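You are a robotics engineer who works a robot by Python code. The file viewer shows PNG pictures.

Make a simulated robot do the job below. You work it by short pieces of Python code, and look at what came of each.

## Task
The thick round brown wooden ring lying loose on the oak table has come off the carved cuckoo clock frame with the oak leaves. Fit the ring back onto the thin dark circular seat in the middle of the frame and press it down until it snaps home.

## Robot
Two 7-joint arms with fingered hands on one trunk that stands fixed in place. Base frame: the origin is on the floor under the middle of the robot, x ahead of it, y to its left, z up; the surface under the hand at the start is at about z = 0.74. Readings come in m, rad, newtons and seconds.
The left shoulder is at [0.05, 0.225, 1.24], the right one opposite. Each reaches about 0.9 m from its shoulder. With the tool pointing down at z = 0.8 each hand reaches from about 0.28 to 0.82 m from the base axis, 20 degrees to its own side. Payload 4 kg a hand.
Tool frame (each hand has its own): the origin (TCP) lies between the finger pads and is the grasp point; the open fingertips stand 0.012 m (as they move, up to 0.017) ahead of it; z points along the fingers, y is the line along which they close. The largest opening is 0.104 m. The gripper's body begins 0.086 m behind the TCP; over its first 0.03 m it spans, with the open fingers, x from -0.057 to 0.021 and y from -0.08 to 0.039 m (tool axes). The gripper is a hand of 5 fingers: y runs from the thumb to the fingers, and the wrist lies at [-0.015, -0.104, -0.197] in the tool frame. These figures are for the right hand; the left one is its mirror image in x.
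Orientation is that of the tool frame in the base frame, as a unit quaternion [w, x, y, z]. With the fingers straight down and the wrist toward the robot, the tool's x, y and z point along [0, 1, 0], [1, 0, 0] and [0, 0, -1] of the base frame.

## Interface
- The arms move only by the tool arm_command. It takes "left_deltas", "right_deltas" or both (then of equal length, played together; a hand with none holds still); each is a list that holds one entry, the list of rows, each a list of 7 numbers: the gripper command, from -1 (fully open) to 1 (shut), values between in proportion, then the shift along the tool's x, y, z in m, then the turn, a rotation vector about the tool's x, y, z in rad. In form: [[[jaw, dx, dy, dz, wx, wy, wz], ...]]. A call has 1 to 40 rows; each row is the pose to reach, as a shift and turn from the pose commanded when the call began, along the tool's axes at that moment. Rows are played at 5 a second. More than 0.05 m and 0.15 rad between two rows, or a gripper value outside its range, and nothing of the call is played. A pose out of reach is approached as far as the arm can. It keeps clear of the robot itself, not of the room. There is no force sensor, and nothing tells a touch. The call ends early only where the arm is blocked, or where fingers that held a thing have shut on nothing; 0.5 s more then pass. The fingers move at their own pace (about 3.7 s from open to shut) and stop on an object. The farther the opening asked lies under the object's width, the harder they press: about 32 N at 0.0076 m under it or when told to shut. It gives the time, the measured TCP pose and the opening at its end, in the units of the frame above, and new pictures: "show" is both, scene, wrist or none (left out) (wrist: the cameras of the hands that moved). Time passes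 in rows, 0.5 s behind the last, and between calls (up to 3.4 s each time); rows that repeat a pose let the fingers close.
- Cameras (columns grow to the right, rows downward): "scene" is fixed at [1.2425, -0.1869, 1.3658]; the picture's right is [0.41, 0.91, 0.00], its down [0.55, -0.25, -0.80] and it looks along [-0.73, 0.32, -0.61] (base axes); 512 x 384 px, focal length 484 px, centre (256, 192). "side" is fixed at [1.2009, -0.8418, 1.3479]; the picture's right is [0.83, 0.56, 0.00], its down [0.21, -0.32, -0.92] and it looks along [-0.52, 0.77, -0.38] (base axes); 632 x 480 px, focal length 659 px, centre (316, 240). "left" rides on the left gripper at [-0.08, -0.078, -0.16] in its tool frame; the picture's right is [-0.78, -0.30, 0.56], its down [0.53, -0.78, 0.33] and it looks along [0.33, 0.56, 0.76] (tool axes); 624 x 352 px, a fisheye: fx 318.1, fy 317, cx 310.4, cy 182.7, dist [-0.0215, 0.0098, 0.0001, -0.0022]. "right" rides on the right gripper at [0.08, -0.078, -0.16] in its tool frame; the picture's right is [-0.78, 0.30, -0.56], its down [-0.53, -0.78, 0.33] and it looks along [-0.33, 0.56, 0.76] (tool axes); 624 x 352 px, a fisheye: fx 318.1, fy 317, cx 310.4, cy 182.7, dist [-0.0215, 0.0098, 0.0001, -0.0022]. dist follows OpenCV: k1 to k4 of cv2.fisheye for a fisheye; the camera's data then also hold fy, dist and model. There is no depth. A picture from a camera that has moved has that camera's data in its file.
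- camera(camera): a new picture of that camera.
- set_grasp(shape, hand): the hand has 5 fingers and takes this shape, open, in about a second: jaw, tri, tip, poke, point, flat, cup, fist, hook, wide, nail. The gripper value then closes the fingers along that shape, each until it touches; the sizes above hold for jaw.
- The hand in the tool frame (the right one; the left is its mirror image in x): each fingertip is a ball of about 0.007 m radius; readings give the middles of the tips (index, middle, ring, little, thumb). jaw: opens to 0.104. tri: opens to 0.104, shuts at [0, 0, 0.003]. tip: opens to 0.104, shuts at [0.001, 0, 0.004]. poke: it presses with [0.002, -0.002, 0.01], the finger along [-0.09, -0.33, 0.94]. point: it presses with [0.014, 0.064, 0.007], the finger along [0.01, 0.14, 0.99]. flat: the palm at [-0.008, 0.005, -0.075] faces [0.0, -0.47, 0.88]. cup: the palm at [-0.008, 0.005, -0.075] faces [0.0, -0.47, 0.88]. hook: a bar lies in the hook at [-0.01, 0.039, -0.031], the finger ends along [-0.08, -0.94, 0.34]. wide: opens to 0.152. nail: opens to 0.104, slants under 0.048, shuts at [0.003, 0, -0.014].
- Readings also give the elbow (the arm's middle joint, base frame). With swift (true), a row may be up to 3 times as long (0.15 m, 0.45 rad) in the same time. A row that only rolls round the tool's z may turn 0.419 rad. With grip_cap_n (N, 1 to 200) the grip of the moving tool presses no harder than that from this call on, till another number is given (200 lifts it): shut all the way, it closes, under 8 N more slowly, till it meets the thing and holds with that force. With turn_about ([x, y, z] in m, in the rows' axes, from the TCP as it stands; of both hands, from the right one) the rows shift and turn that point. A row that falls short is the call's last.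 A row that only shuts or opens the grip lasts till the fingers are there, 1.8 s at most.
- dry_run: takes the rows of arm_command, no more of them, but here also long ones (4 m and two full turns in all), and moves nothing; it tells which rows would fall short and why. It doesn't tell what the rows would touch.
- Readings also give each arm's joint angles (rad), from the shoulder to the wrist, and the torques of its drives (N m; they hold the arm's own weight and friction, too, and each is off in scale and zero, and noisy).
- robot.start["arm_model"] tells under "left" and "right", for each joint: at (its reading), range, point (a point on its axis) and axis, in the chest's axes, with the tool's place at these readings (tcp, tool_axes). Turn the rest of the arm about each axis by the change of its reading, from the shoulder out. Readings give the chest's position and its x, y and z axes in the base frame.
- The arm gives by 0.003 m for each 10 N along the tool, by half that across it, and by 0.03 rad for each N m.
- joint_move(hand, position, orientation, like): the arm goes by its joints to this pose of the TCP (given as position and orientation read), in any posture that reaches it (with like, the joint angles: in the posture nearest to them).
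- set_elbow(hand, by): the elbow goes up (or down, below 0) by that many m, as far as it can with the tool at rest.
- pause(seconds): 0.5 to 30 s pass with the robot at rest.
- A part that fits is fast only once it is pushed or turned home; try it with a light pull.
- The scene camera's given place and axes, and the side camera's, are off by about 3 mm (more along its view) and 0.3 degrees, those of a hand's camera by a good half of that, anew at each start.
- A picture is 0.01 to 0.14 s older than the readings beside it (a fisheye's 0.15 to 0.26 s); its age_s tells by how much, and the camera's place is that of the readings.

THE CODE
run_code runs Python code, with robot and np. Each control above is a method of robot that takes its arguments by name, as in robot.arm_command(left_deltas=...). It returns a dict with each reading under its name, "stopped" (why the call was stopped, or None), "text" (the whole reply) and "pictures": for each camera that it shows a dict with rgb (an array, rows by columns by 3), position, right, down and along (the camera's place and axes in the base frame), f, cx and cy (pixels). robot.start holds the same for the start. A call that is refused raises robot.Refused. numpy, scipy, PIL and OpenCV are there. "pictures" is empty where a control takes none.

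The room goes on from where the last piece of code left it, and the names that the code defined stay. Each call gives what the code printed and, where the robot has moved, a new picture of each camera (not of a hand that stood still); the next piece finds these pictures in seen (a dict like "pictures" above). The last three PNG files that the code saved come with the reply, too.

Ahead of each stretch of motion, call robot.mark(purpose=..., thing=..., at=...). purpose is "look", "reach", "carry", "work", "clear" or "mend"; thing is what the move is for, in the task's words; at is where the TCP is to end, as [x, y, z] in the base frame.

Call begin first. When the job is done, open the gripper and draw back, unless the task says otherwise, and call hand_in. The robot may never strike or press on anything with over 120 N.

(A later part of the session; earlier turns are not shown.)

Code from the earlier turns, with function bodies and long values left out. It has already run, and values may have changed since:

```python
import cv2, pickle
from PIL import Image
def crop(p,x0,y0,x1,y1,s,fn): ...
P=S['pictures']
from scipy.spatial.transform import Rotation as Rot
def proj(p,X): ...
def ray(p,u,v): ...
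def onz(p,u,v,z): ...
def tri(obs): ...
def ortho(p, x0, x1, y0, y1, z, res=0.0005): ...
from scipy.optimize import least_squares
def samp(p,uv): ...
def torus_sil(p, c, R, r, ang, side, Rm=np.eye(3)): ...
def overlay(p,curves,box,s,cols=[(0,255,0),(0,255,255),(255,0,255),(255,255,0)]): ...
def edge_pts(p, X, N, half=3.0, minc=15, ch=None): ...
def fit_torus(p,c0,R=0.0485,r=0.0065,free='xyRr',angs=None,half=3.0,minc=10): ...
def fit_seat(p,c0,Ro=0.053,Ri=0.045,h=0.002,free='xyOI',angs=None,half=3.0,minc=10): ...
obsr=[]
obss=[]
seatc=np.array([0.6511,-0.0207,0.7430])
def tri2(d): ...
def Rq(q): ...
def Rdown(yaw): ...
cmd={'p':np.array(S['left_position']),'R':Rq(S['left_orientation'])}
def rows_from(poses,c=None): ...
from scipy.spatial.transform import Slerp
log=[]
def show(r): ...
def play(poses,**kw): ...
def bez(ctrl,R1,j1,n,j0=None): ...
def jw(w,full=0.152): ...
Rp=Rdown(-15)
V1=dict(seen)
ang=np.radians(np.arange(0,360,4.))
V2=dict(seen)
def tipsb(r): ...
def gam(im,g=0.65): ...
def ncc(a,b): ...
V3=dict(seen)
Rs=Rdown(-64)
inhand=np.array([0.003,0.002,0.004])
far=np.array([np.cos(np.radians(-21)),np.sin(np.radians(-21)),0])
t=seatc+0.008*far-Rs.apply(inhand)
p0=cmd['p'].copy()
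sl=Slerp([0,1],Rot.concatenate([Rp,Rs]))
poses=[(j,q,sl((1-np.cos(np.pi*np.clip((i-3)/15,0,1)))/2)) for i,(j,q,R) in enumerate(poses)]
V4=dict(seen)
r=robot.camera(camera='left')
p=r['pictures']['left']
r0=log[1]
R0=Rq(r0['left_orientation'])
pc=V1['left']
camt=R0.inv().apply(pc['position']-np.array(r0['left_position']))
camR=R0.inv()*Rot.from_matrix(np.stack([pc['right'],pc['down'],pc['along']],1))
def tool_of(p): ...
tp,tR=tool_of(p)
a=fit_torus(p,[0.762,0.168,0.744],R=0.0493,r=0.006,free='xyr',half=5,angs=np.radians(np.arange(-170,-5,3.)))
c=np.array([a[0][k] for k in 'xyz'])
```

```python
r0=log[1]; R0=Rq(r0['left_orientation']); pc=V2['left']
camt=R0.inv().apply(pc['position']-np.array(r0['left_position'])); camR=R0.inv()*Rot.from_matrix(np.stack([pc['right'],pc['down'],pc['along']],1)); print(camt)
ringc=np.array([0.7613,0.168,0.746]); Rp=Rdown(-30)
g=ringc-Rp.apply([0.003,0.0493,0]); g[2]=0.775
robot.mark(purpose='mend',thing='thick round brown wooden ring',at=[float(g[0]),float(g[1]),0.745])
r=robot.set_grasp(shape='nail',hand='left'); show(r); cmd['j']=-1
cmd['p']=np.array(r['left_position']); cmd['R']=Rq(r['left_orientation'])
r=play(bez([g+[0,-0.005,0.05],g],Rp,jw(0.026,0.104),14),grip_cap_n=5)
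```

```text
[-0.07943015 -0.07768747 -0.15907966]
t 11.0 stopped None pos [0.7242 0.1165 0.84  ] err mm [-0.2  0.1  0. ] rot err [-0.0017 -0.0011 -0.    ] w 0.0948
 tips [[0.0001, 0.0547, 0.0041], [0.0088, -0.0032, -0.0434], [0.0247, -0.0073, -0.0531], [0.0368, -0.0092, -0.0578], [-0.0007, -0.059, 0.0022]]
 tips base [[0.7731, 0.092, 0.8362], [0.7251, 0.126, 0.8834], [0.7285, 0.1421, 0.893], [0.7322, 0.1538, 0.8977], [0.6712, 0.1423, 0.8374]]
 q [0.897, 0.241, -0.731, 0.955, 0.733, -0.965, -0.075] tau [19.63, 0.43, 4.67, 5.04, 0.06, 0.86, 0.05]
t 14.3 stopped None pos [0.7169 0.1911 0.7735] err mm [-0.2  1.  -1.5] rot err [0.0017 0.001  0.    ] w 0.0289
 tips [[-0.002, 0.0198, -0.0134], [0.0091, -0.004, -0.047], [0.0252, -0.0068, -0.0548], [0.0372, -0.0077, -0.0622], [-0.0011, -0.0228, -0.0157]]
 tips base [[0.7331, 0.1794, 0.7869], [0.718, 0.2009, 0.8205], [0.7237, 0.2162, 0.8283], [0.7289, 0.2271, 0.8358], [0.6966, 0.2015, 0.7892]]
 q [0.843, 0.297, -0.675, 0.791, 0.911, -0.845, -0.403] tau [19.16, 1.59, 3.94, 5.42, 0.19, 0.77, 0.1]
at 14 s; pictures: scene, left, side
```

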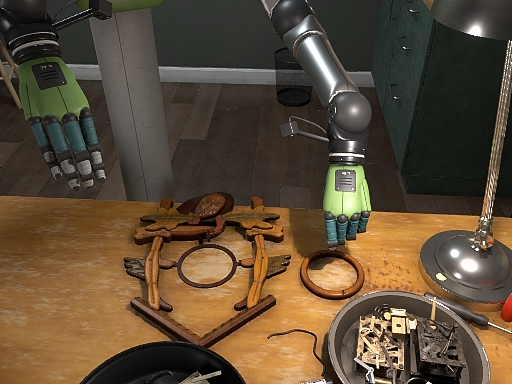

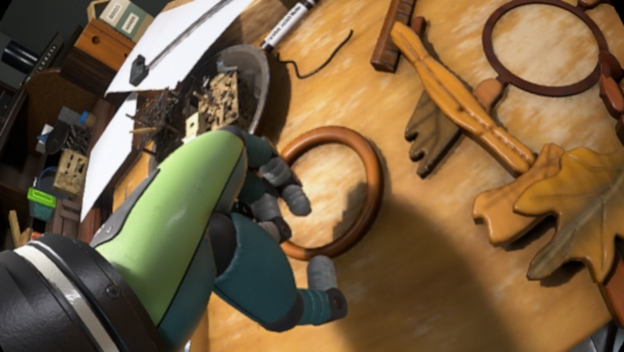

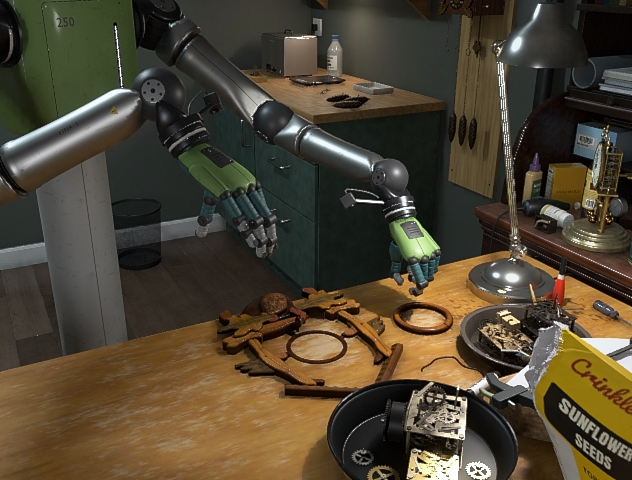

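```python
V5=dict(seen); p=V5['left']; tp,tR=tool_of(p); print(tp,tp-cmd['p'])
print(fit_seat(p,[0.651,-0.021,0.741],Ro=0.053,Ri=0.0458,h=0.003,free='xyz',half=5))
a=fit_torus(p,[0.7613,0.168,0.744],R=0.0493,r=0.006,free='xyzr',half=5,angs=np.radians(np.arange(-215,-5,3.))); print(a)
c=np.array([a[0][k] for k in 'xyz']); tips=tipsb(log[-1])
Image.fromarray(gam(overlay(p,[torus_sil(p,c,a[0]['R'],a[0]['r'],ang,s)[0] for s in (1,-1)]+[tips],(200,100,450,352),4))).save('a.png')
Image.fromarray(gam(np.hstack([overlay(V5['side'],[tips],(360,225,470,345),7),overlay(V5['scene'],[tips],(280,190,380,310),7)]))).save('c.png')
```

```text
[0.7172433  0.19155083 0.77468071] [ 0.00013836  0.0014989  -0.00031929]
({'x': 0.6528, 'y': -0.0224, 'z': 0.7393, 'O': 0.053, 'I': 0.0458, 'h': 0.003}, 202, 0.1)
({'x': 0.7597, 'y': 0.1677, 'z': 0.7457, 'R': 0.0493, 'r': 0.0076, 'a': 0.0, 'b': 0.0}, 103, 0.2)
at 14 s; pictures: a.png, c.png
```

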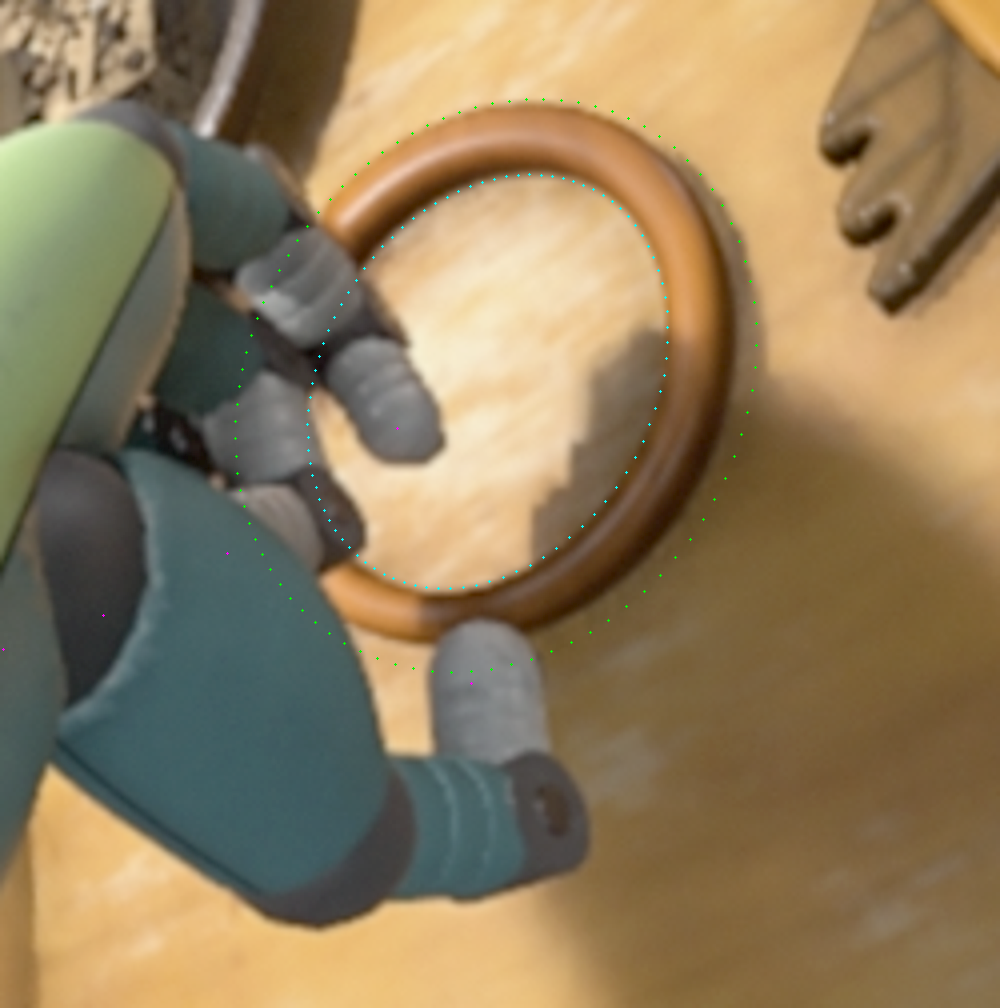

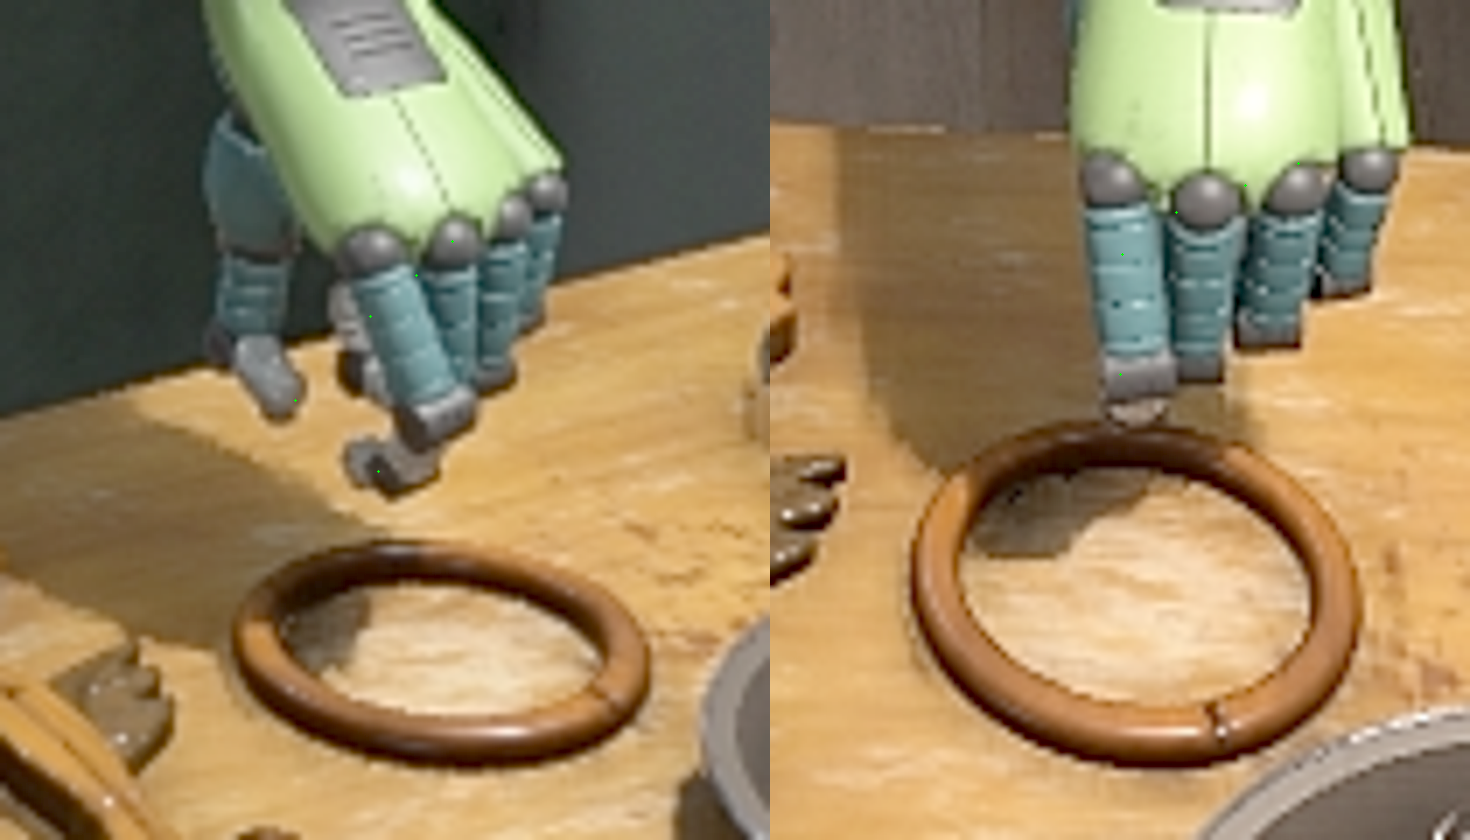

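```python
sd=V5['side']
def T(uvl,uvs):
    X,res=tri([(p,200+uvl[0]/4-.5,100+uvl[1]/4-.5),(sd,360+uvs[0]/7-.5+1.6,225+uvs[1]/7-.5+0.3)])
    return np.round(tR.inv().apply(X-tp),4),res
print('index tip',T((405,428),(365,463)))
print('thumb tip',T((485,670),(282,397)))
print('thumb IP',T((540,812),(228,340)))
print('index DIP',T((358,335),(395,475)))
print('index PIP',T((285,215),(435,418)))
print('mid DIP',T((315,520),(360,375)))
print('mid phal',T((262,430),(385,385)))
```

```text
index tip (array([-0.0036,  0.0187, -0.0135]), [array([-1.2,  0.1]), array([-0.3,  0.3])])
thumb tip (array([-0.0038, -0.022 , -0.0153]), [array([-1.5,  0.1]), array([-0.4,  0.2])])
thumb IP (array([-0.0079, -0.0449, -0.0234]), [array([-2.9,  0.2]), array([-0.6,  0.4])])
index DIP (array([-0.0042,  0.0345, -0.0178]), [array([0., 0.]), array([0., 0.])])
index PIP (array([-0.0056,  0.0475, -0.038 ]), [array([-6.3,  0.4]), array([-1.6,  1.3])])
mid DIP (array([ 0.0047,  0.0026, -0.031 ]), [array([-0.9,  0.1]), array([-0.2,  0.2])])
mid phal (array([ 0.0046,  0.0162, -0.0351]), [array([ 1.8, -0.1]), array([ 0.4, -0.3])])
at 14 s; pictures: none, as the robot has not moved
```

```python
g=ringc-Rp.apply([-0.003,0.048,0])-[0,0.001,0]; g[2]=0.7328
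robot.mark(purpose='mend',thing='thick round brown wooden ring',at=g.tolist())
r=play(bez([np.r_[g[:2],0.765],g],Rp,cmd['j'],6),grip_cap_n=5)
r=play([(1,g,Rp),(1,g,Rp)],grip_cap_n=5)
```

```text
t 16.6 stopped None pos [0.7208 0.1933 0.7331] err mm [-0.4 -0.3  0.3] rot err [0.0017 0.001  0.    ] w 0.0266
 tips [[-0.002, 0.0198, -0.0134], [0.0091, -0.004, -0.047], [0.0252, -0.0068, -0.0548], [0.0372, -0.0077, -0.0622], [-0.0029, -0.0202, -0.0151]]
 tips base [[0.737, 0.1816, 0.7465], [0.7219, 0.2031, 0.7801], [0.7276, 0.2184, 0.7879], [0.7328, 0.2293, 0.7954], [0.7019, 0.2009, 0.7482]]
 q [0.876, 0.213, -0.648, 0.546, 0.984, -0.733, -0.586] tau [18.64, 1.55, 3.02, 4.01, 0.08, 0.62, 0.01]
t 18.5 stopped None pos [0.7212 0.1935 0.7334] err mm [-0.  -0.1  0.6] rot err [ 0.001  -0.0017  0.    ] w 0.0057
 tips [[-0.0043, 0.0077, -0.0142], [0.0097, -0.0044, -0.0527], [0.0249, -0.0069, -0.0616], [0.0358, -0.0073, -0.0671], [-0.0026, -0.0124, -0.0148]]
 tips base [[0.7257, 0.1859, 0.7476], [0.7221, 0.204, 0.7861], [0.7276, 0.2185, 0.795], [0.7327, 0.2281, 0.8006], [0.7091, 0.1974, 0.7482]]
 q [0.876, 0.213, -0.648, 0.546, 0.984, -0.731, -0.588] tau [17.58, 1.36, 2.34, 3.41, 0.21, 0.19, -0.06]
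at 18 s; pictures: scene, left, side
```

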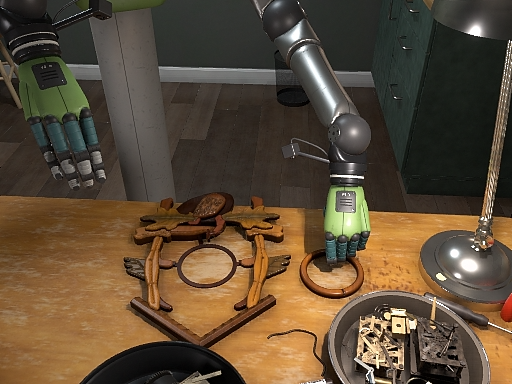

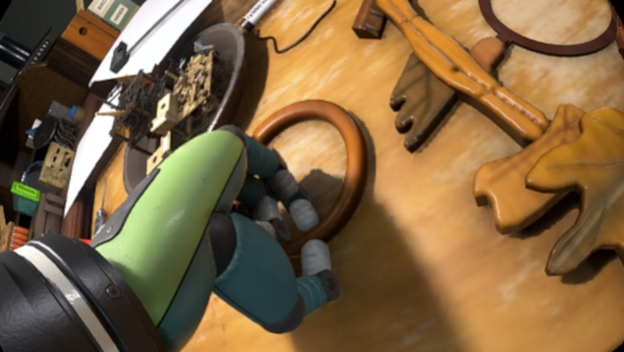

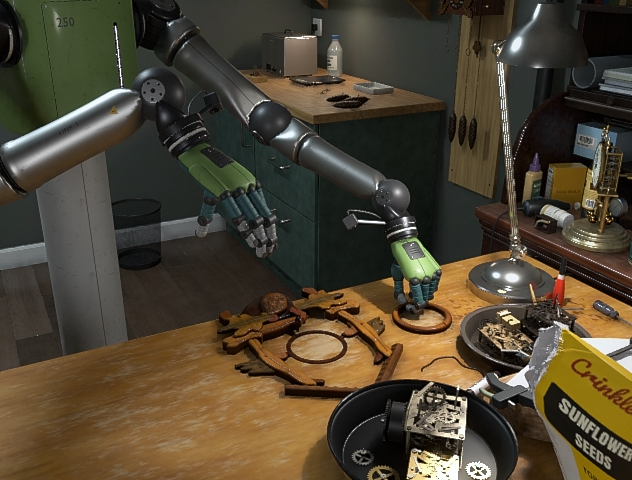

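```python
V6=dict(seen)
def views(V,c,box=(200,80,450,332)):
    Image.fromarray(gam(overlay(V['left'],[],box,4))).save('a.png')
    ims=[]
    for k in ('side','scene'):
        u,v=proj(V[k],c).round().astype(int); ims.append(overlay(V[k],[],(u-48,v-55,u+48,v+35),8))
    Image.fromarray(gam(np.hstack(ims))).save('b.png')
views(V6,ringc)
for k in ['scene','side']: print(k,fit_torus(V6[k],[0.762,0.169,0.7465],R=0.0493,r=0.0069,free='xy'))
```

```text
scene ({'x': 0.7609, 'y': 0.1704, 'z': 0.7465, 'R': 0.0493, 'r': 0.0069, 'a': 0.0, 'b': 0.0}, 221, 0.3)
side ({'x': 0.7572, 'y': 0.1678, 'z': 0.7465, 'R': 0.0493, 'r': 0.0069, 'a': 0.0, 'b': 0.0}, 198, 0.2)
at 18 s; pictures: a.png, b.png
```

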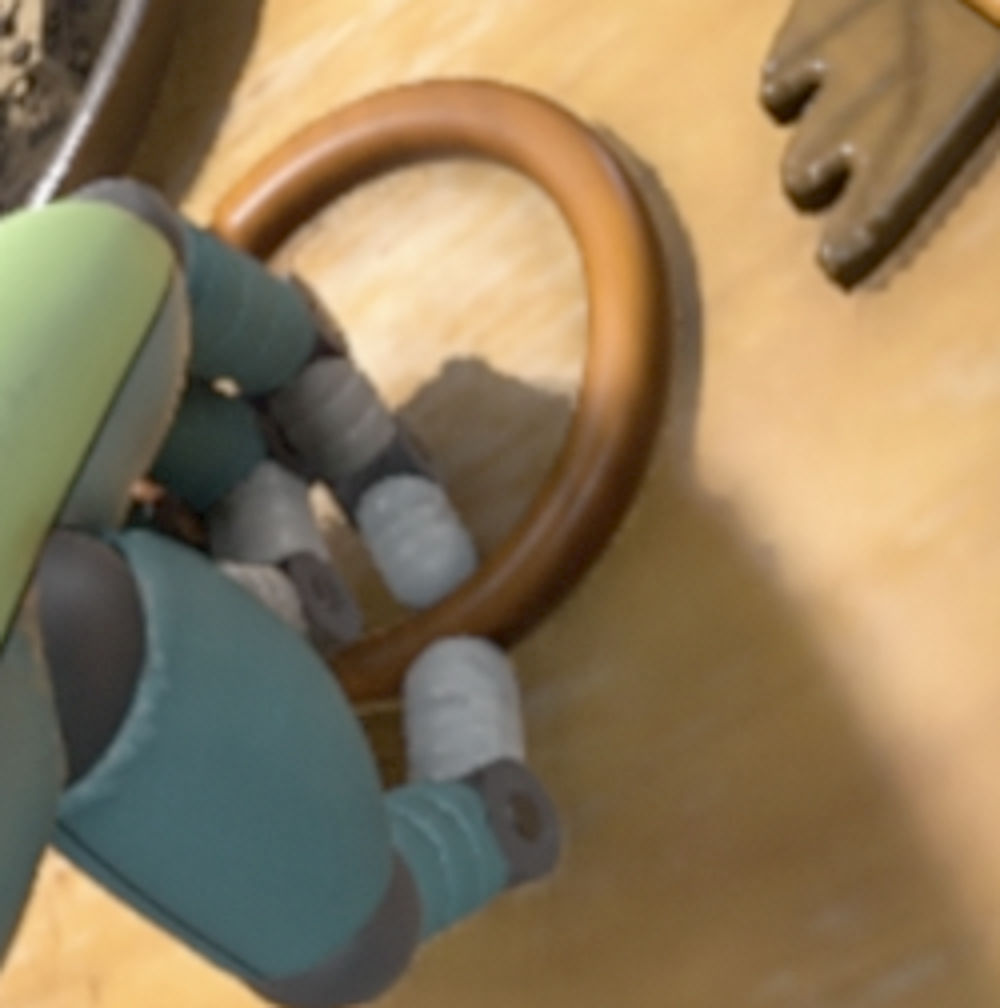

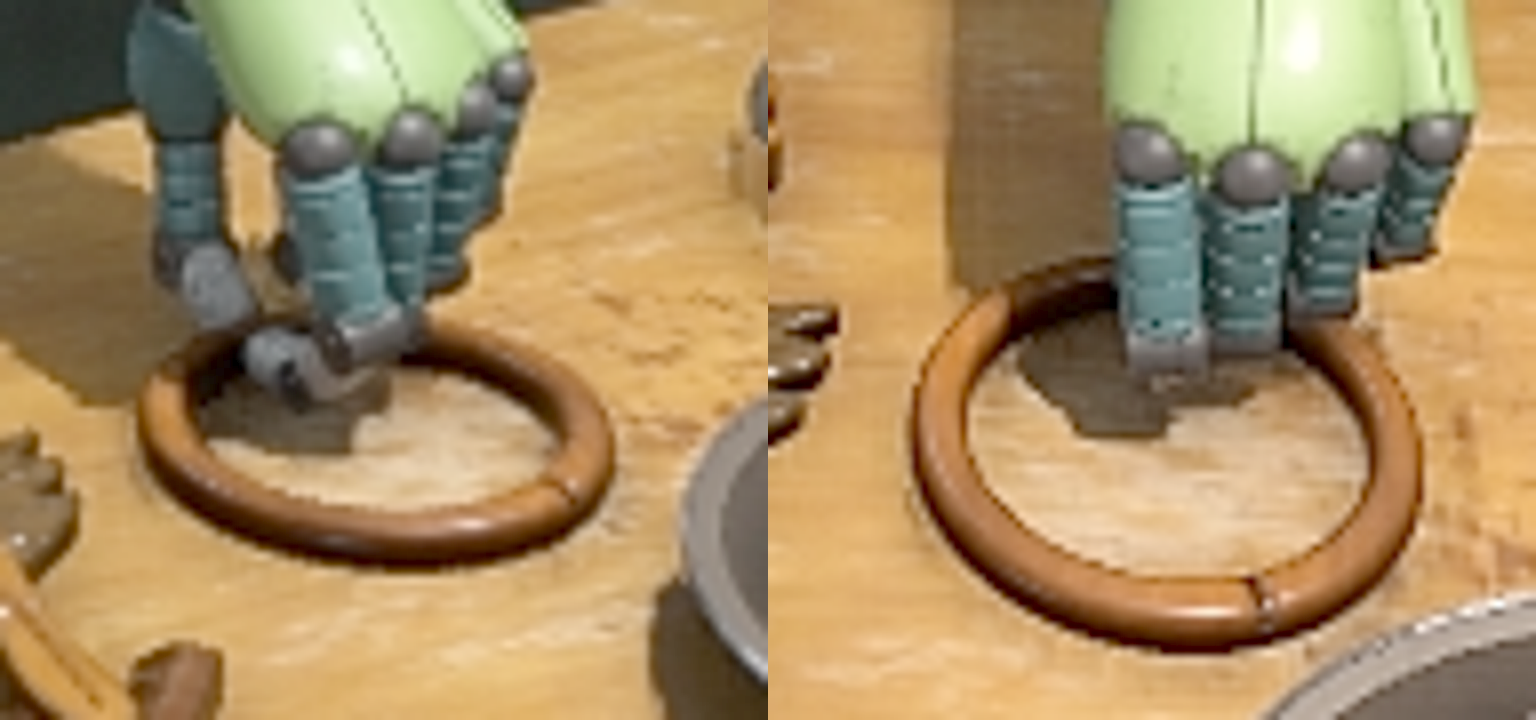

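```python
p0=cmd['p'].copy()
robot.mark(purpose='carry',thing='thick round brown wooden ring',at=(p0+[0,0,0.024]).tolist())
r=play([(1,p0+[0,0,d],Rp) for d in (0.003,0.009,0.017,0.024)])
views({k:robot.camera(camera=k)['pictures'][k] for k in ('left','scene','side')},ringc+[0,0,0.01])
```

```text
t 20.5 stopped None pos [0.7231 0.1943 0.7582] err mm [1.9 0.7 1.4] rot err [0.0035 0.002  0.    ] w 0.0047
 tips [[-0.0045, 0.0072, -0.0136], [0.0092, -0.0029, -0.0572], [0.0245, -0.0059, -0.0639], [0.0373, -0.0067, -0.0688], [-0.0034, -0.0126, -0.016]]
 tips base [[0.7271, 0.1868, 0.7718], [0.7253, 0.2035, 0.8154], [0.7304, 0.2182, 0.8222], [0.7361, 0.2297, 0.8271], [0.7105, 0.1976, 0.7742]]
 q [0.862, 0.258, -0.658, 0.675, 0.939, -0.799, -0.489] tau [19.62, 1.29, 3.56, 5.17, 0.25, 0.75, 0.05]
at 21 s; pictures: scene, left, side, a.png, b.png
```

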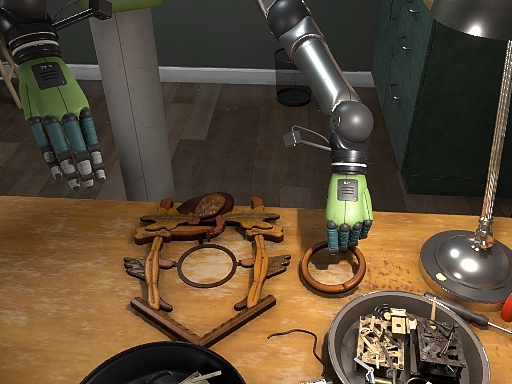

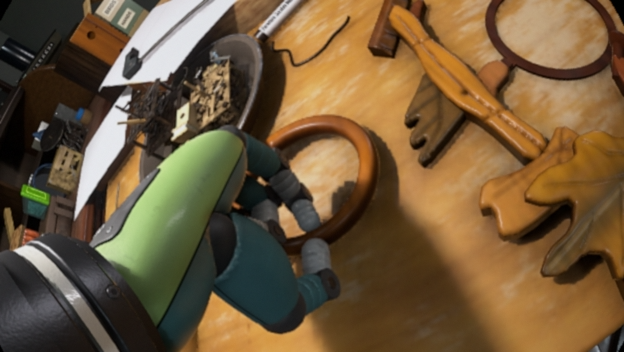

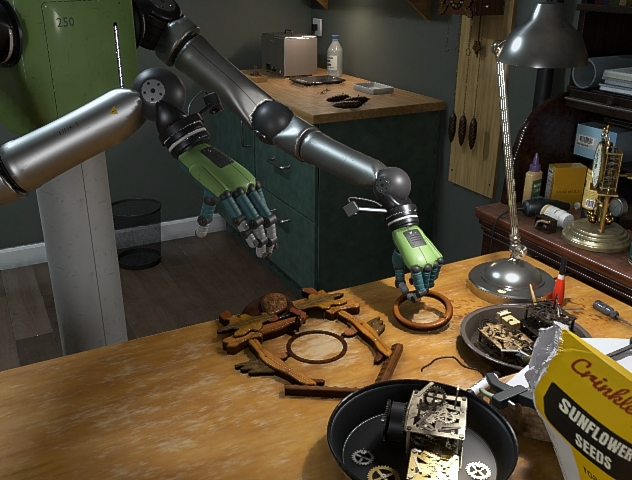

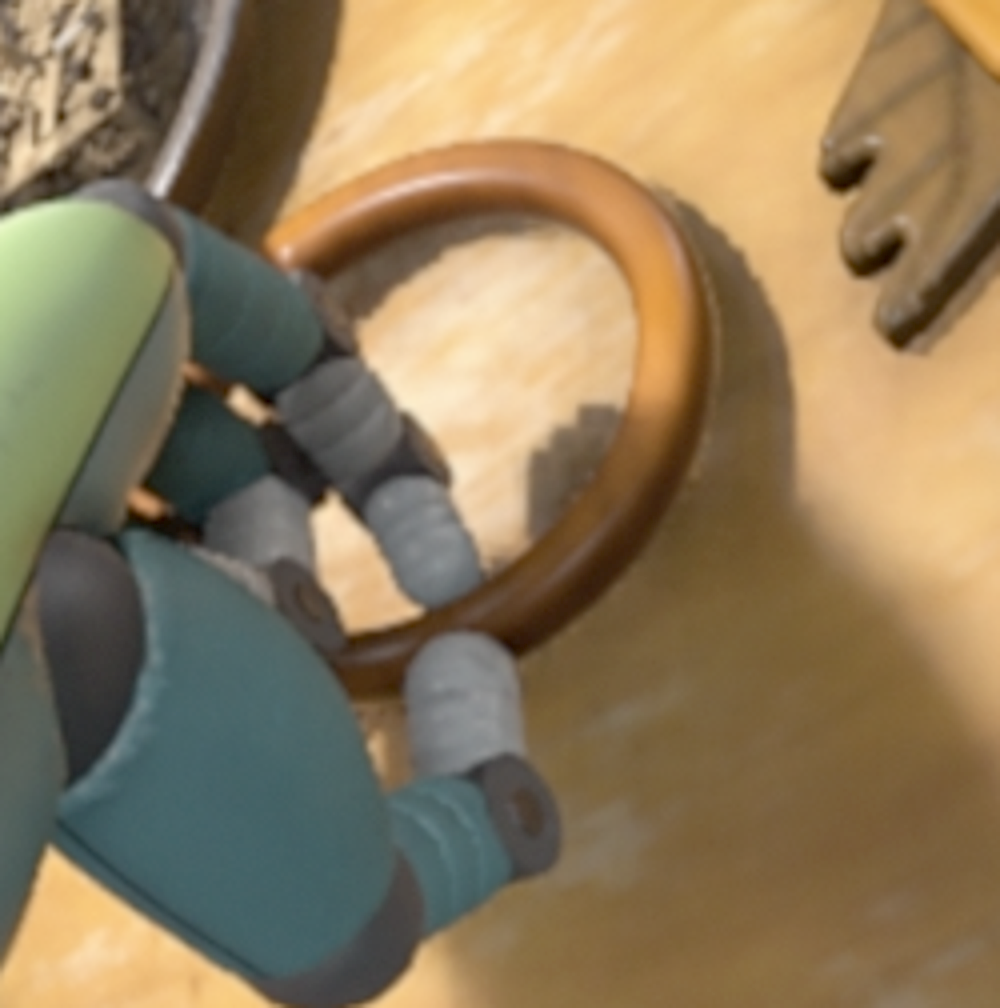

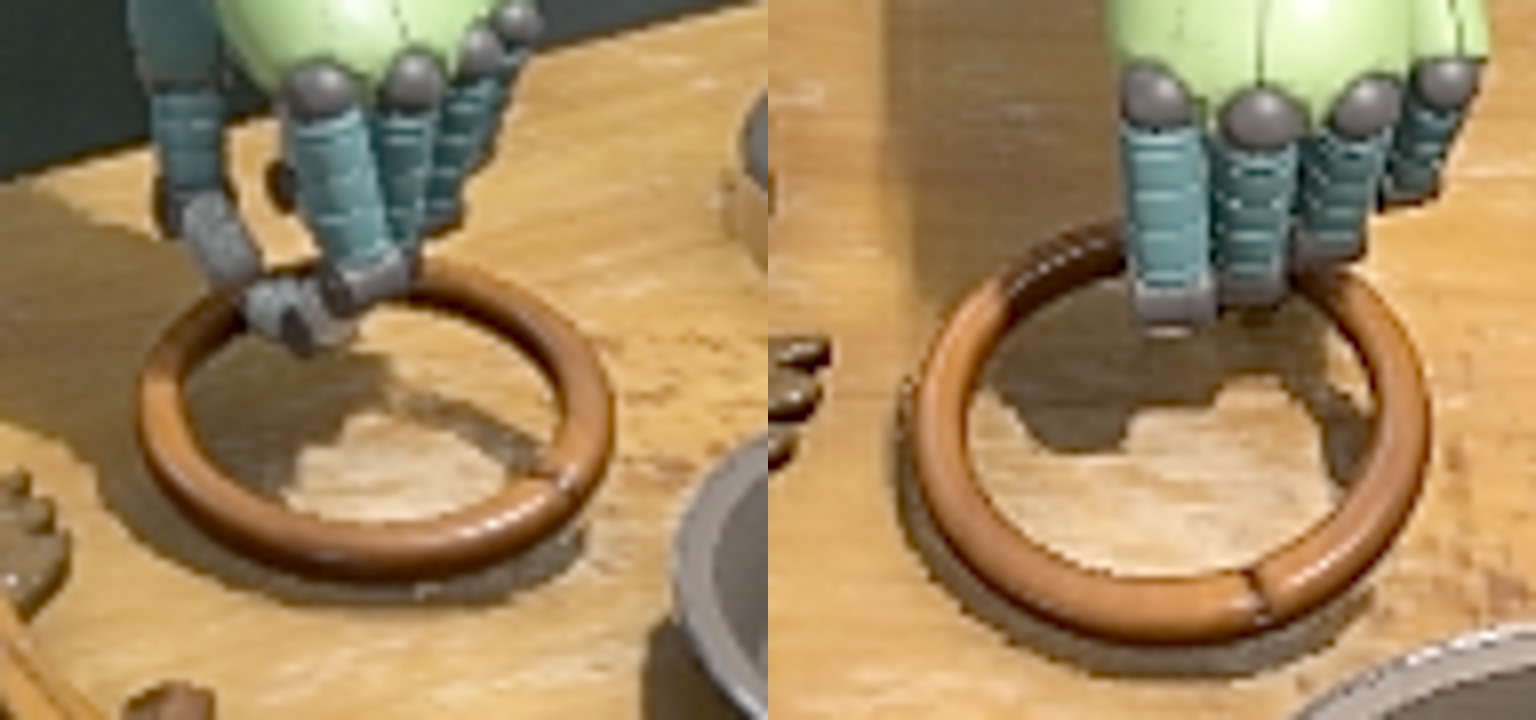

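```python
V7=dict(seen)
def corr(p,k,where):
    q=dict(p); i=['scene','side'].index(k)
    o,X=(obsr[i],[0.7505,0.1765,0.7465]) if where=='ring' else (obss[i],seatc)
    d=np.array(o[1:])-proj(P[k],X); q['cx']=p['cx']+d[0]; q['cy']=p['cy']+d[1]; return q
def fit_pose(ps,c0,rv0=(0,0),R=0.0493,r=0.0068,half=4,angs=None,free=5):
    ang=np.radians(np.arange(0,360,3.)) if angs is None else angs
    v=np.r_[c0,rv0]
    def mod(p,v):
        Rm=Rot.from_rotvec([v[3],v[4],0]).as_matrix()
        o=[torus_sil(p,v[:3],R,r,ang,s,Rm) for s in (1,-1)]
        return np.vstack([o[0][0],o[1][0]]),np.vstack([o[0][1],o[1][1]])
    for it in range(7):
        E=[edge_pts(p,*mod(p,v),half if it<4 else 2.0,8) for p in ps]
        f=lambda v:np.concatenate([((proj(p,mod(p,v)[0])-e)*n).sum(1)[ok] for p,(e,n,ok) in zip(ps,E)])
        s=least_squares(f,v,loss='cauchy',f_scale=0.3,x_scale=[1e-3]*3+[.02]*2); v=s.x
    return v,len(s.fun),np.median(abs(s.fun))
ps=[corr(V7[k],k,'ring') for k in ('scene','side')]
v,n,m=fit_pose(ps,[0.76,0.17,0.762],(0.09,0.16)); print(v,n,m)
tp,tR=tool_of(V7['left']); print(tp, 'in hand',tR.inv().apply(v[:3]-tp),'tilt deg in tool',np.degrees(tR.inv().apply([v[3],v[4],0])))
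def sil(p,v,r=0.0062): 
    Rm=Rot.from_rotvec([v[3],v[4],0]).as_matrix(); return [torus_sil(p,v[:3],0.0493,r,ang,s,Rm)[0] for s in (1,-1)]
Image.fromarray(gam(overlay(V7['left'],sil(V7['left'],v),(200,80,450,332),4))).save('a.png')
```

```text
[0.75882255 0.16945707 0.76263892 0.21573591 0.04616584] 397 0.297377022510366
[0.72170729 0.19682328 0.7593624 ] in hand [-0.00530467  0.04580006 -0.00337671] tilt deg in tool [8.43614973e+00 9.41362212e+00 2.16667879e-03]
at 21 s; pictures: a.png
```

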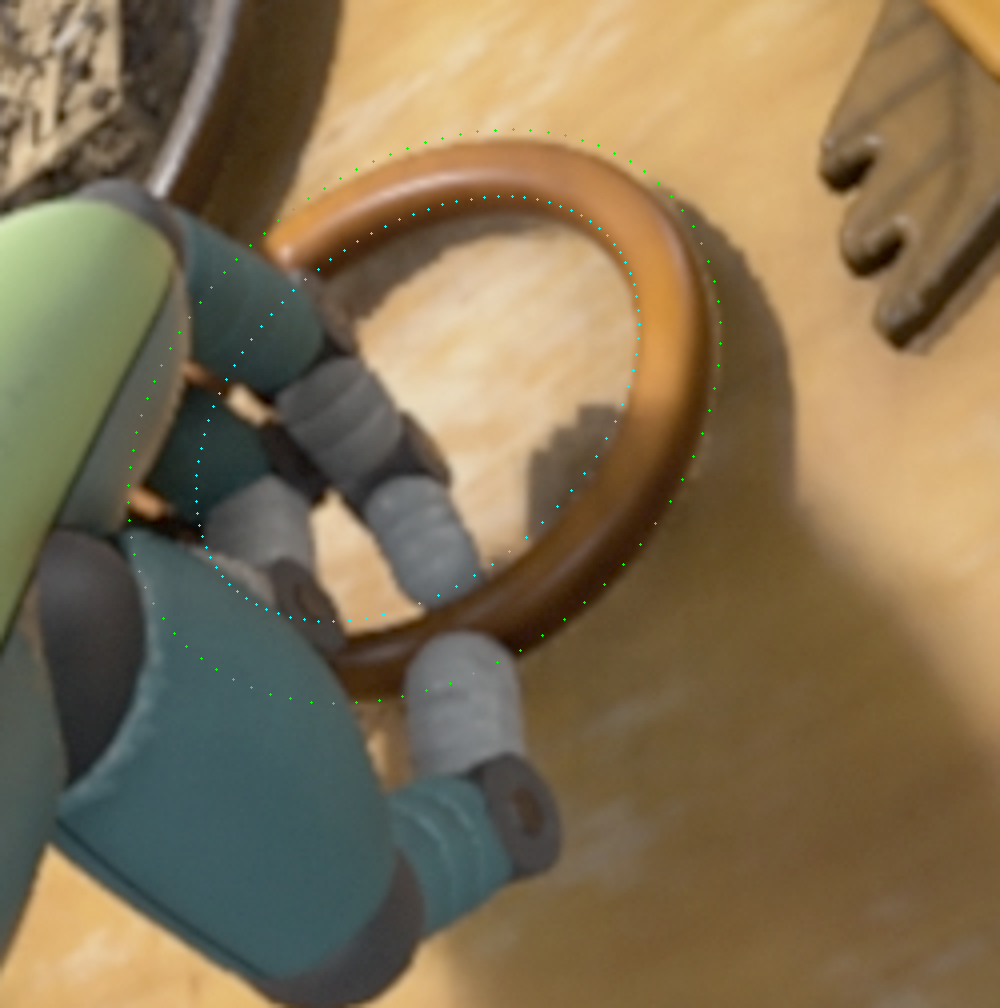

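```python
ims=[]
for p in (V7['left'],V5['left'],P['right'],P['scene']):
    b=fit_seat(p,[0.651,-0.021,0.743],Ro=0.053,Ri=0.0458,h=0.003,free='xyOI',half=6)[0]; print(b)
    c=np.array([b['x'],b['y']]); res=0.0004; H=0.12
    im=gam(ortho(p,c[0]-H,c[0]+H,c[1]-H,c[1]+H,0.761,res)[:600,:600],0.6).copy()
    for rad in (0.0555,0.09): cv2.circle(im,(300,300),int(rad/res),(0,255,0),1)
    for a_ in (110,120,130): cv2.line(im,(300,300),(int(300-300*np.sin(np.radians(a_))),int(300-300*np.cos(np.radians(a_)))),(0,255,255),1)
    ims.append(im)
Image.fromarray(np.vstack([np.hstack(ims[:2]),np.hstack(ims[2:])])).save('a.png')
```

```text
{'x': 0.6525, 'y': -0.0193, 'z': 0.743, 'O': 0.0526, 'I': 0.0454, 'h': 0.003}
{'x': 0.6521, 'y': -0.019, 'z': 0.743, 'O': 0.052, 'I': 0.045, 'h': 0.003}
{'x': 0.6532, 'y': -0.0194, 'z': 0.743, 'O': 0.0531, 'I': 0.0458, 'h': 0.003}
{'x': 0.6527, 'y': -0.0206, 'z': 0.743, 'O': 0.053, 'I': 0.0458, 'h': 0.003}
at 21 s; pictures: a.png
```

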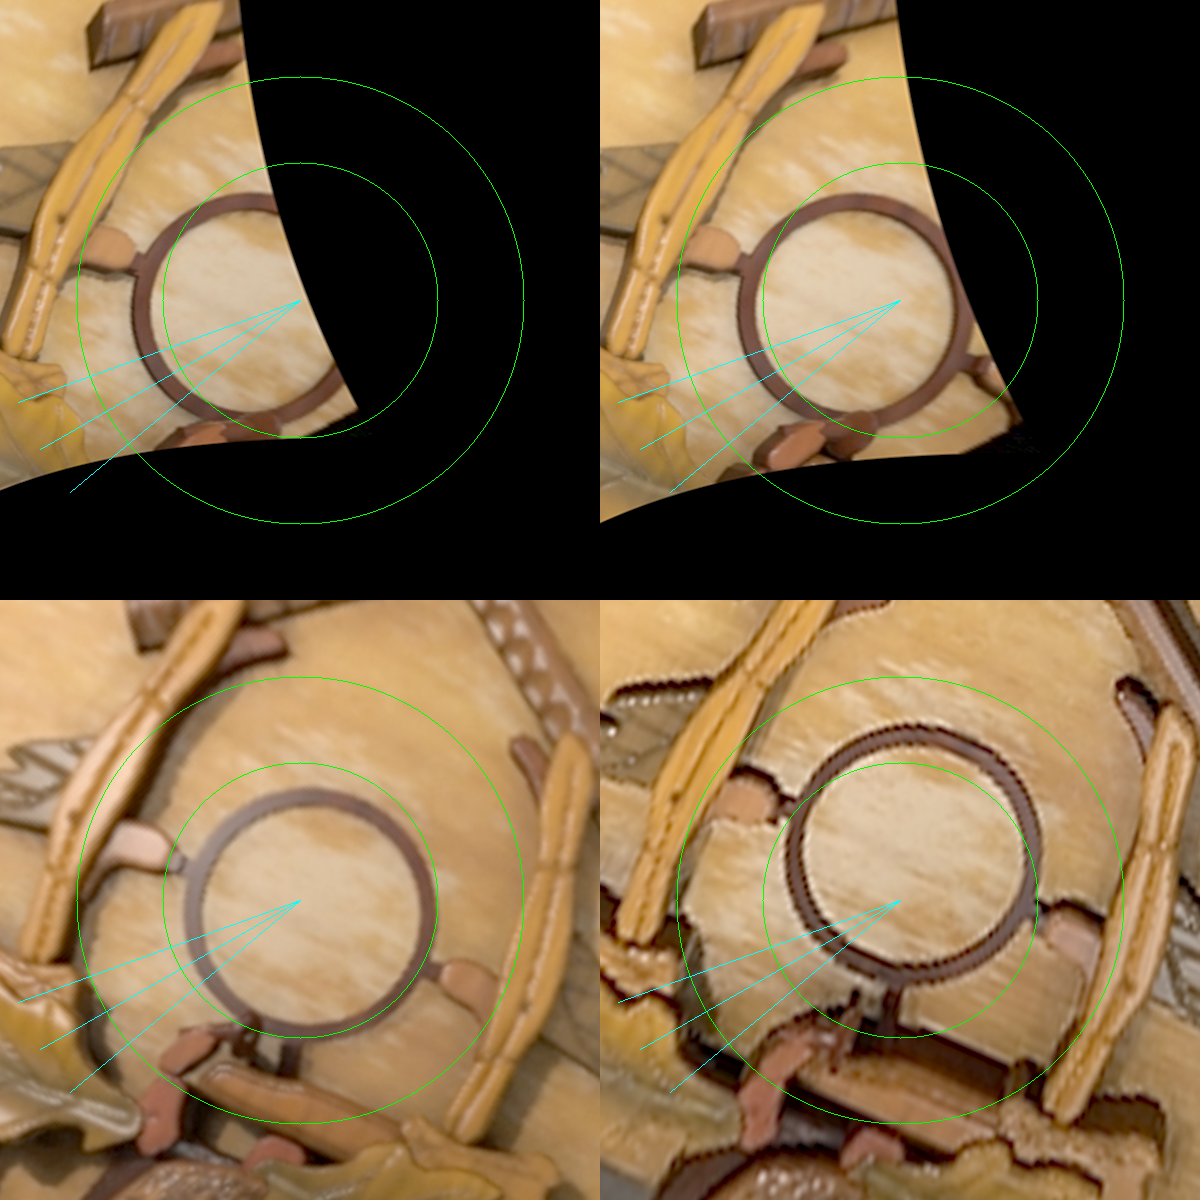

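```python
Rs=Rdown(-60); inhand=np.array([-0.0045,0.0465,0])
t=seatc+0.009*far-Rs.apply(inhand)-[0,0.001,0]; t[2]=0.778
robot.mark(purpose='carry',thing='thick round brown wooden ring',at=t.tolist())
p0=cmd['p'].copy()
poses=bez([p0+[0,0,0.05],p0+[-0.005,-0.02,0.06],t+[0,0.01,0.04],t],Rs,1,18)
print(robot.dry_run(left_deltas=[rows_from(poses)])['text']); print(np.round([q for j,q,R in poses],3))
r=play(poses)
```

```text
every row is in reach
left fingertips at the last pose, as now bent (base frame): [[0.64, 0.008, 0.791], [0.646, 0.024, 0.835], [0.658, 0.035, 0.842], [0.669, 0.041, 0.847], [0.63, 0.027, 0.794]]
[[0.721 0.194 0.759]
 [0.721 0.193 0.764]
 [0.721 0.192 0.772]
 [0.719 0.189 0.783]
 [0.716 0.18  0.794]
 [0.71  0.167 0.802]
 [0.702 0.151 0.806]
 [0.694 0.133 0.808]
 [0.685 0.115 0.809]
 [0.676 0.097 0.809]
 [0.668 0.079 0.807]
 [0.66  0.063 0.804]
 [0.653 0.048 0.8  ]
 [0.647 0.036 0.796]
 [0.643 0.026 0.79 ]
 [0.641 0.021 0.784]
 [0.64  0.018 0.78 ]
 [0.64  0.018 0.778]]
t 24.4 stopped None pos [0.639 0.017 0.778] err mm [-1.1 -0.6  0. ] rot err [0.0014 0.0024 0.0022] w 0.0047
 tips [[-0.0041, 0.0081, -0.0144], [0.008, -0.0029, -0.0569], [0.0245, -0.0059, -0.0639], [0.0373, -0.0067, -0.0688], [-0.0031, -0.0129, -0.0152]]
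 tips base [[0.6396, 0.0079, 0.7924], [0.6446, 0.0234, 0.8349], [0.6574, 0.0343, 0.8419], [0.6681, 0.0414, 0.8468], [0.6299, 0.0266, 0.7932]]
 q [0.796, 0.162, -0.803, 0.969, 1.009, -0.981, -0.651] tau [17.84, -0.78, 4.63, 5.73, 0.32, 0.75, 0.05]
at 24 s; pictures: scene, left, side
```

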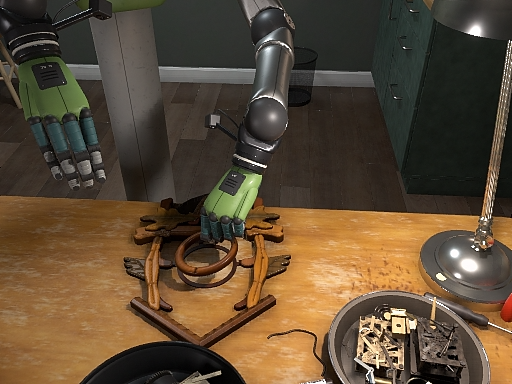

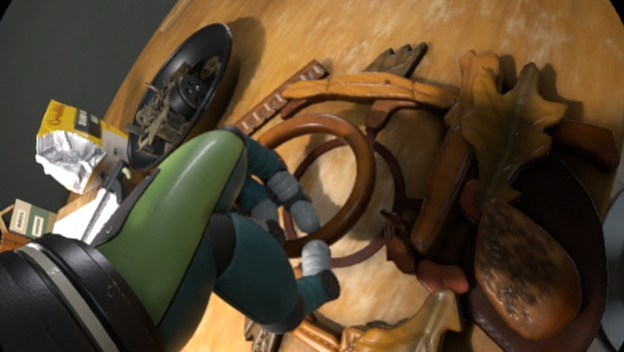

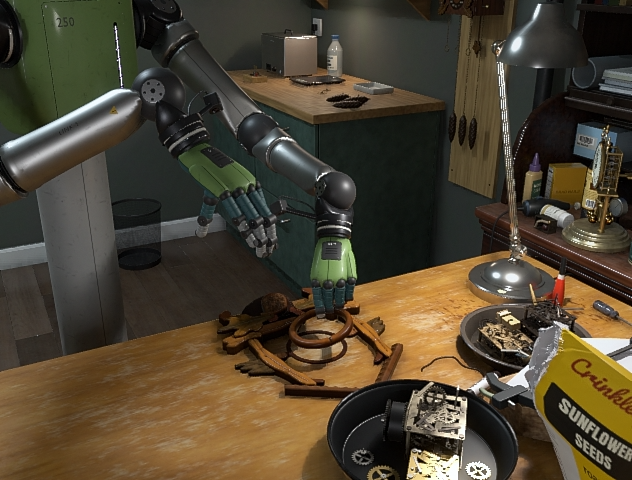

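```python
V8=dict(seen); V8['right']=robot.camera(camera='right')['pictures']['right']
def corr(p,k,where='seat'):
    q=dict(p); i=['scene','side','right'].index(k)
    o,X=(obsr[i],[0.7505,0.1765,0.7465]) if where=='ring' else (obss[i],seatc)
    d=np.array(o[1:])-proj(P[k],X); q['cx']=p['cx']+d[0]; q['cy']=p['cy']+d[1]
    for a in ('position','right','down','along'): q[a]=P[k][a]
    return q
ps=[corr(V8[k],k) for k in ('scene','side','right')]
tp,tR=tool_of(V8['left'])
c0=tp+tR.apply([-0.0053,0.0458,-0.0034]); rv=tR.apply(np.radians([8.4,9.4,0]))
v,n,m=fit_pose(ps,c0,rv[:2],half=3); print(v,n,m)
print(tp, 'in hand',tR.inv().apply(v[:3]-tp),'tilt deg in tool',np.degrees(tR.inv().apply([v[3],v[4],0])))
def circ(c,R): return np.array(c)+R*np.stack([np.cos(ang),np.sin(ang),0*ang],-1)
Image.fromarray(gam(overlay(V8['left'],sil(V8['left'],v)+[circ(seatc,0.053),circ(seatc,0.0458)],(220,80,470,332),4),0.5)).save('a.png')
ims=[]
for q in ps:
    u,w=proj(q,v[:3]).round().astype(int); ims.append(overlay(q,sil(q,v)+[circ(seatc,0.053),circ(seatc,0.0458)],(u-55,w-55,u+55,w+55),5))
Image.fromarray(gam(np.hstack(ims))).save('b.png')
```

```text
[ 0.66071501 -0.02030672  0.78397899  0.22338479 -0.16725347] 442 0.5044135652872945
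[0.63989606 0.018098   0.7769689 ] in hand [-0.00130664  0.04366586 -0.00700555] tilt deg in tool [6.24649283e+00 1.47182937e+01 4.84062487e-03]
at 24 s; pictures: a.png, b.png
```

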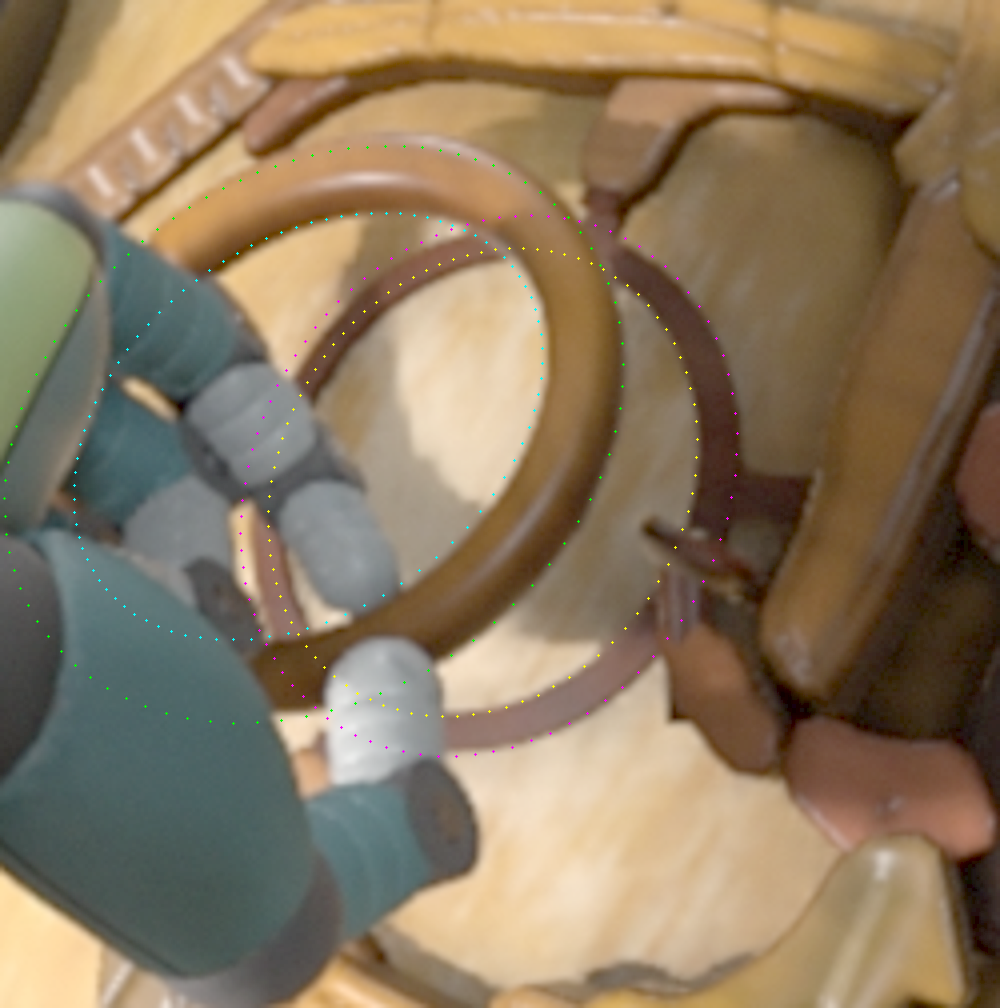

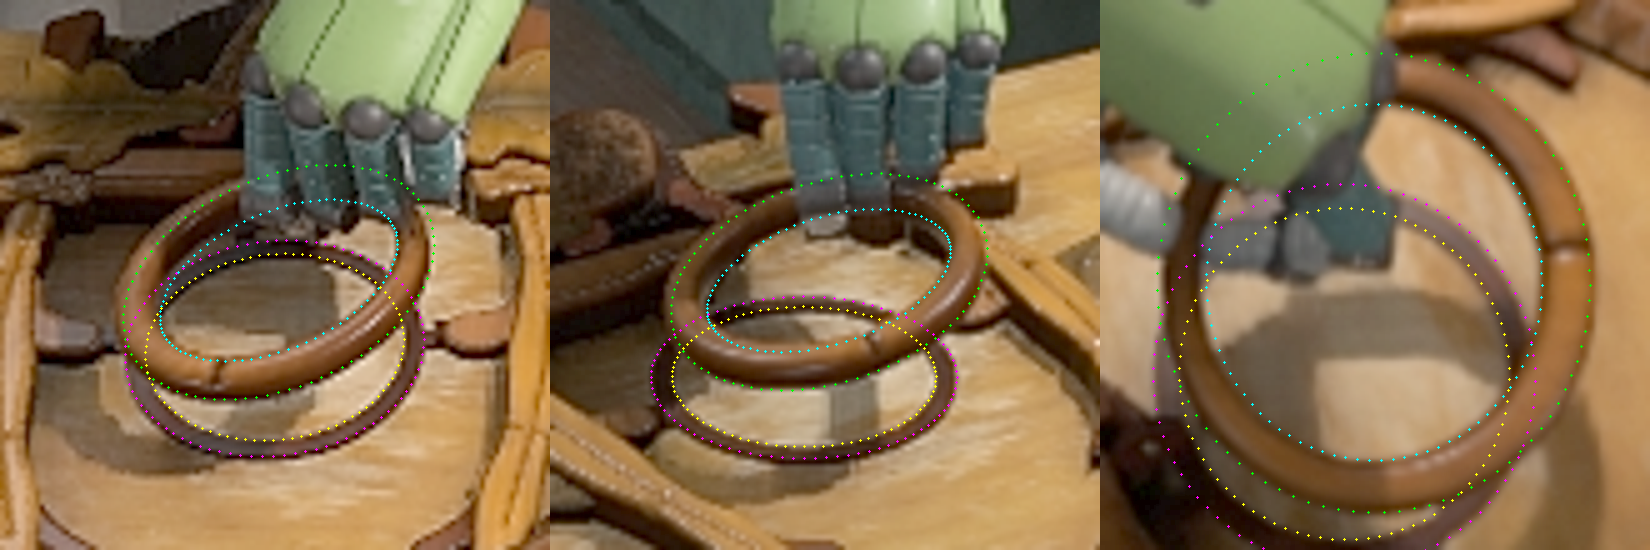

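```python
t=cmd['p']+[-0.0025,-0.0035,0]; t[2]=0.7378
robot.mark(purpose='carry',thing='thick round brown wooden ring',at=t.tolist())
r=play(bez([np.r_[t[:2],0.768],t],Rs,1,9))
```

```text
t 26.4 stopped None pos [0.6365 0.0137 0.7381] err mm [-1.1 -0.4  0.3] rot err [-0.0019 -0.0005  0.0022] w 0.0048
 tips [[-0.0034, 0.0069, -0.0137], [0.008, -0.0029, -0.0569], [0.0245, -0.0059, -0.0639], [0.0373, -0.0067, -0.0688], [-0.0031, -0.0129, -0.0152]]
 tips base [[0.637, 0.0061, 0.7518], [0.6419, 0.0203, 0.795], [0.6547, 0.0312, 0.802], [0.6654, 0.0384, 0.8069], [0.6273, 0.0233, 0.7533]]
 q [0.778, 0.113, -0.798, 0.84, 1.03, -0.901, -0.745] tau [17.9, -2.05, 3.99, 5.28, 0.29, 0.69, 0.03]
at 26 s; pictures: scene, left, side
```

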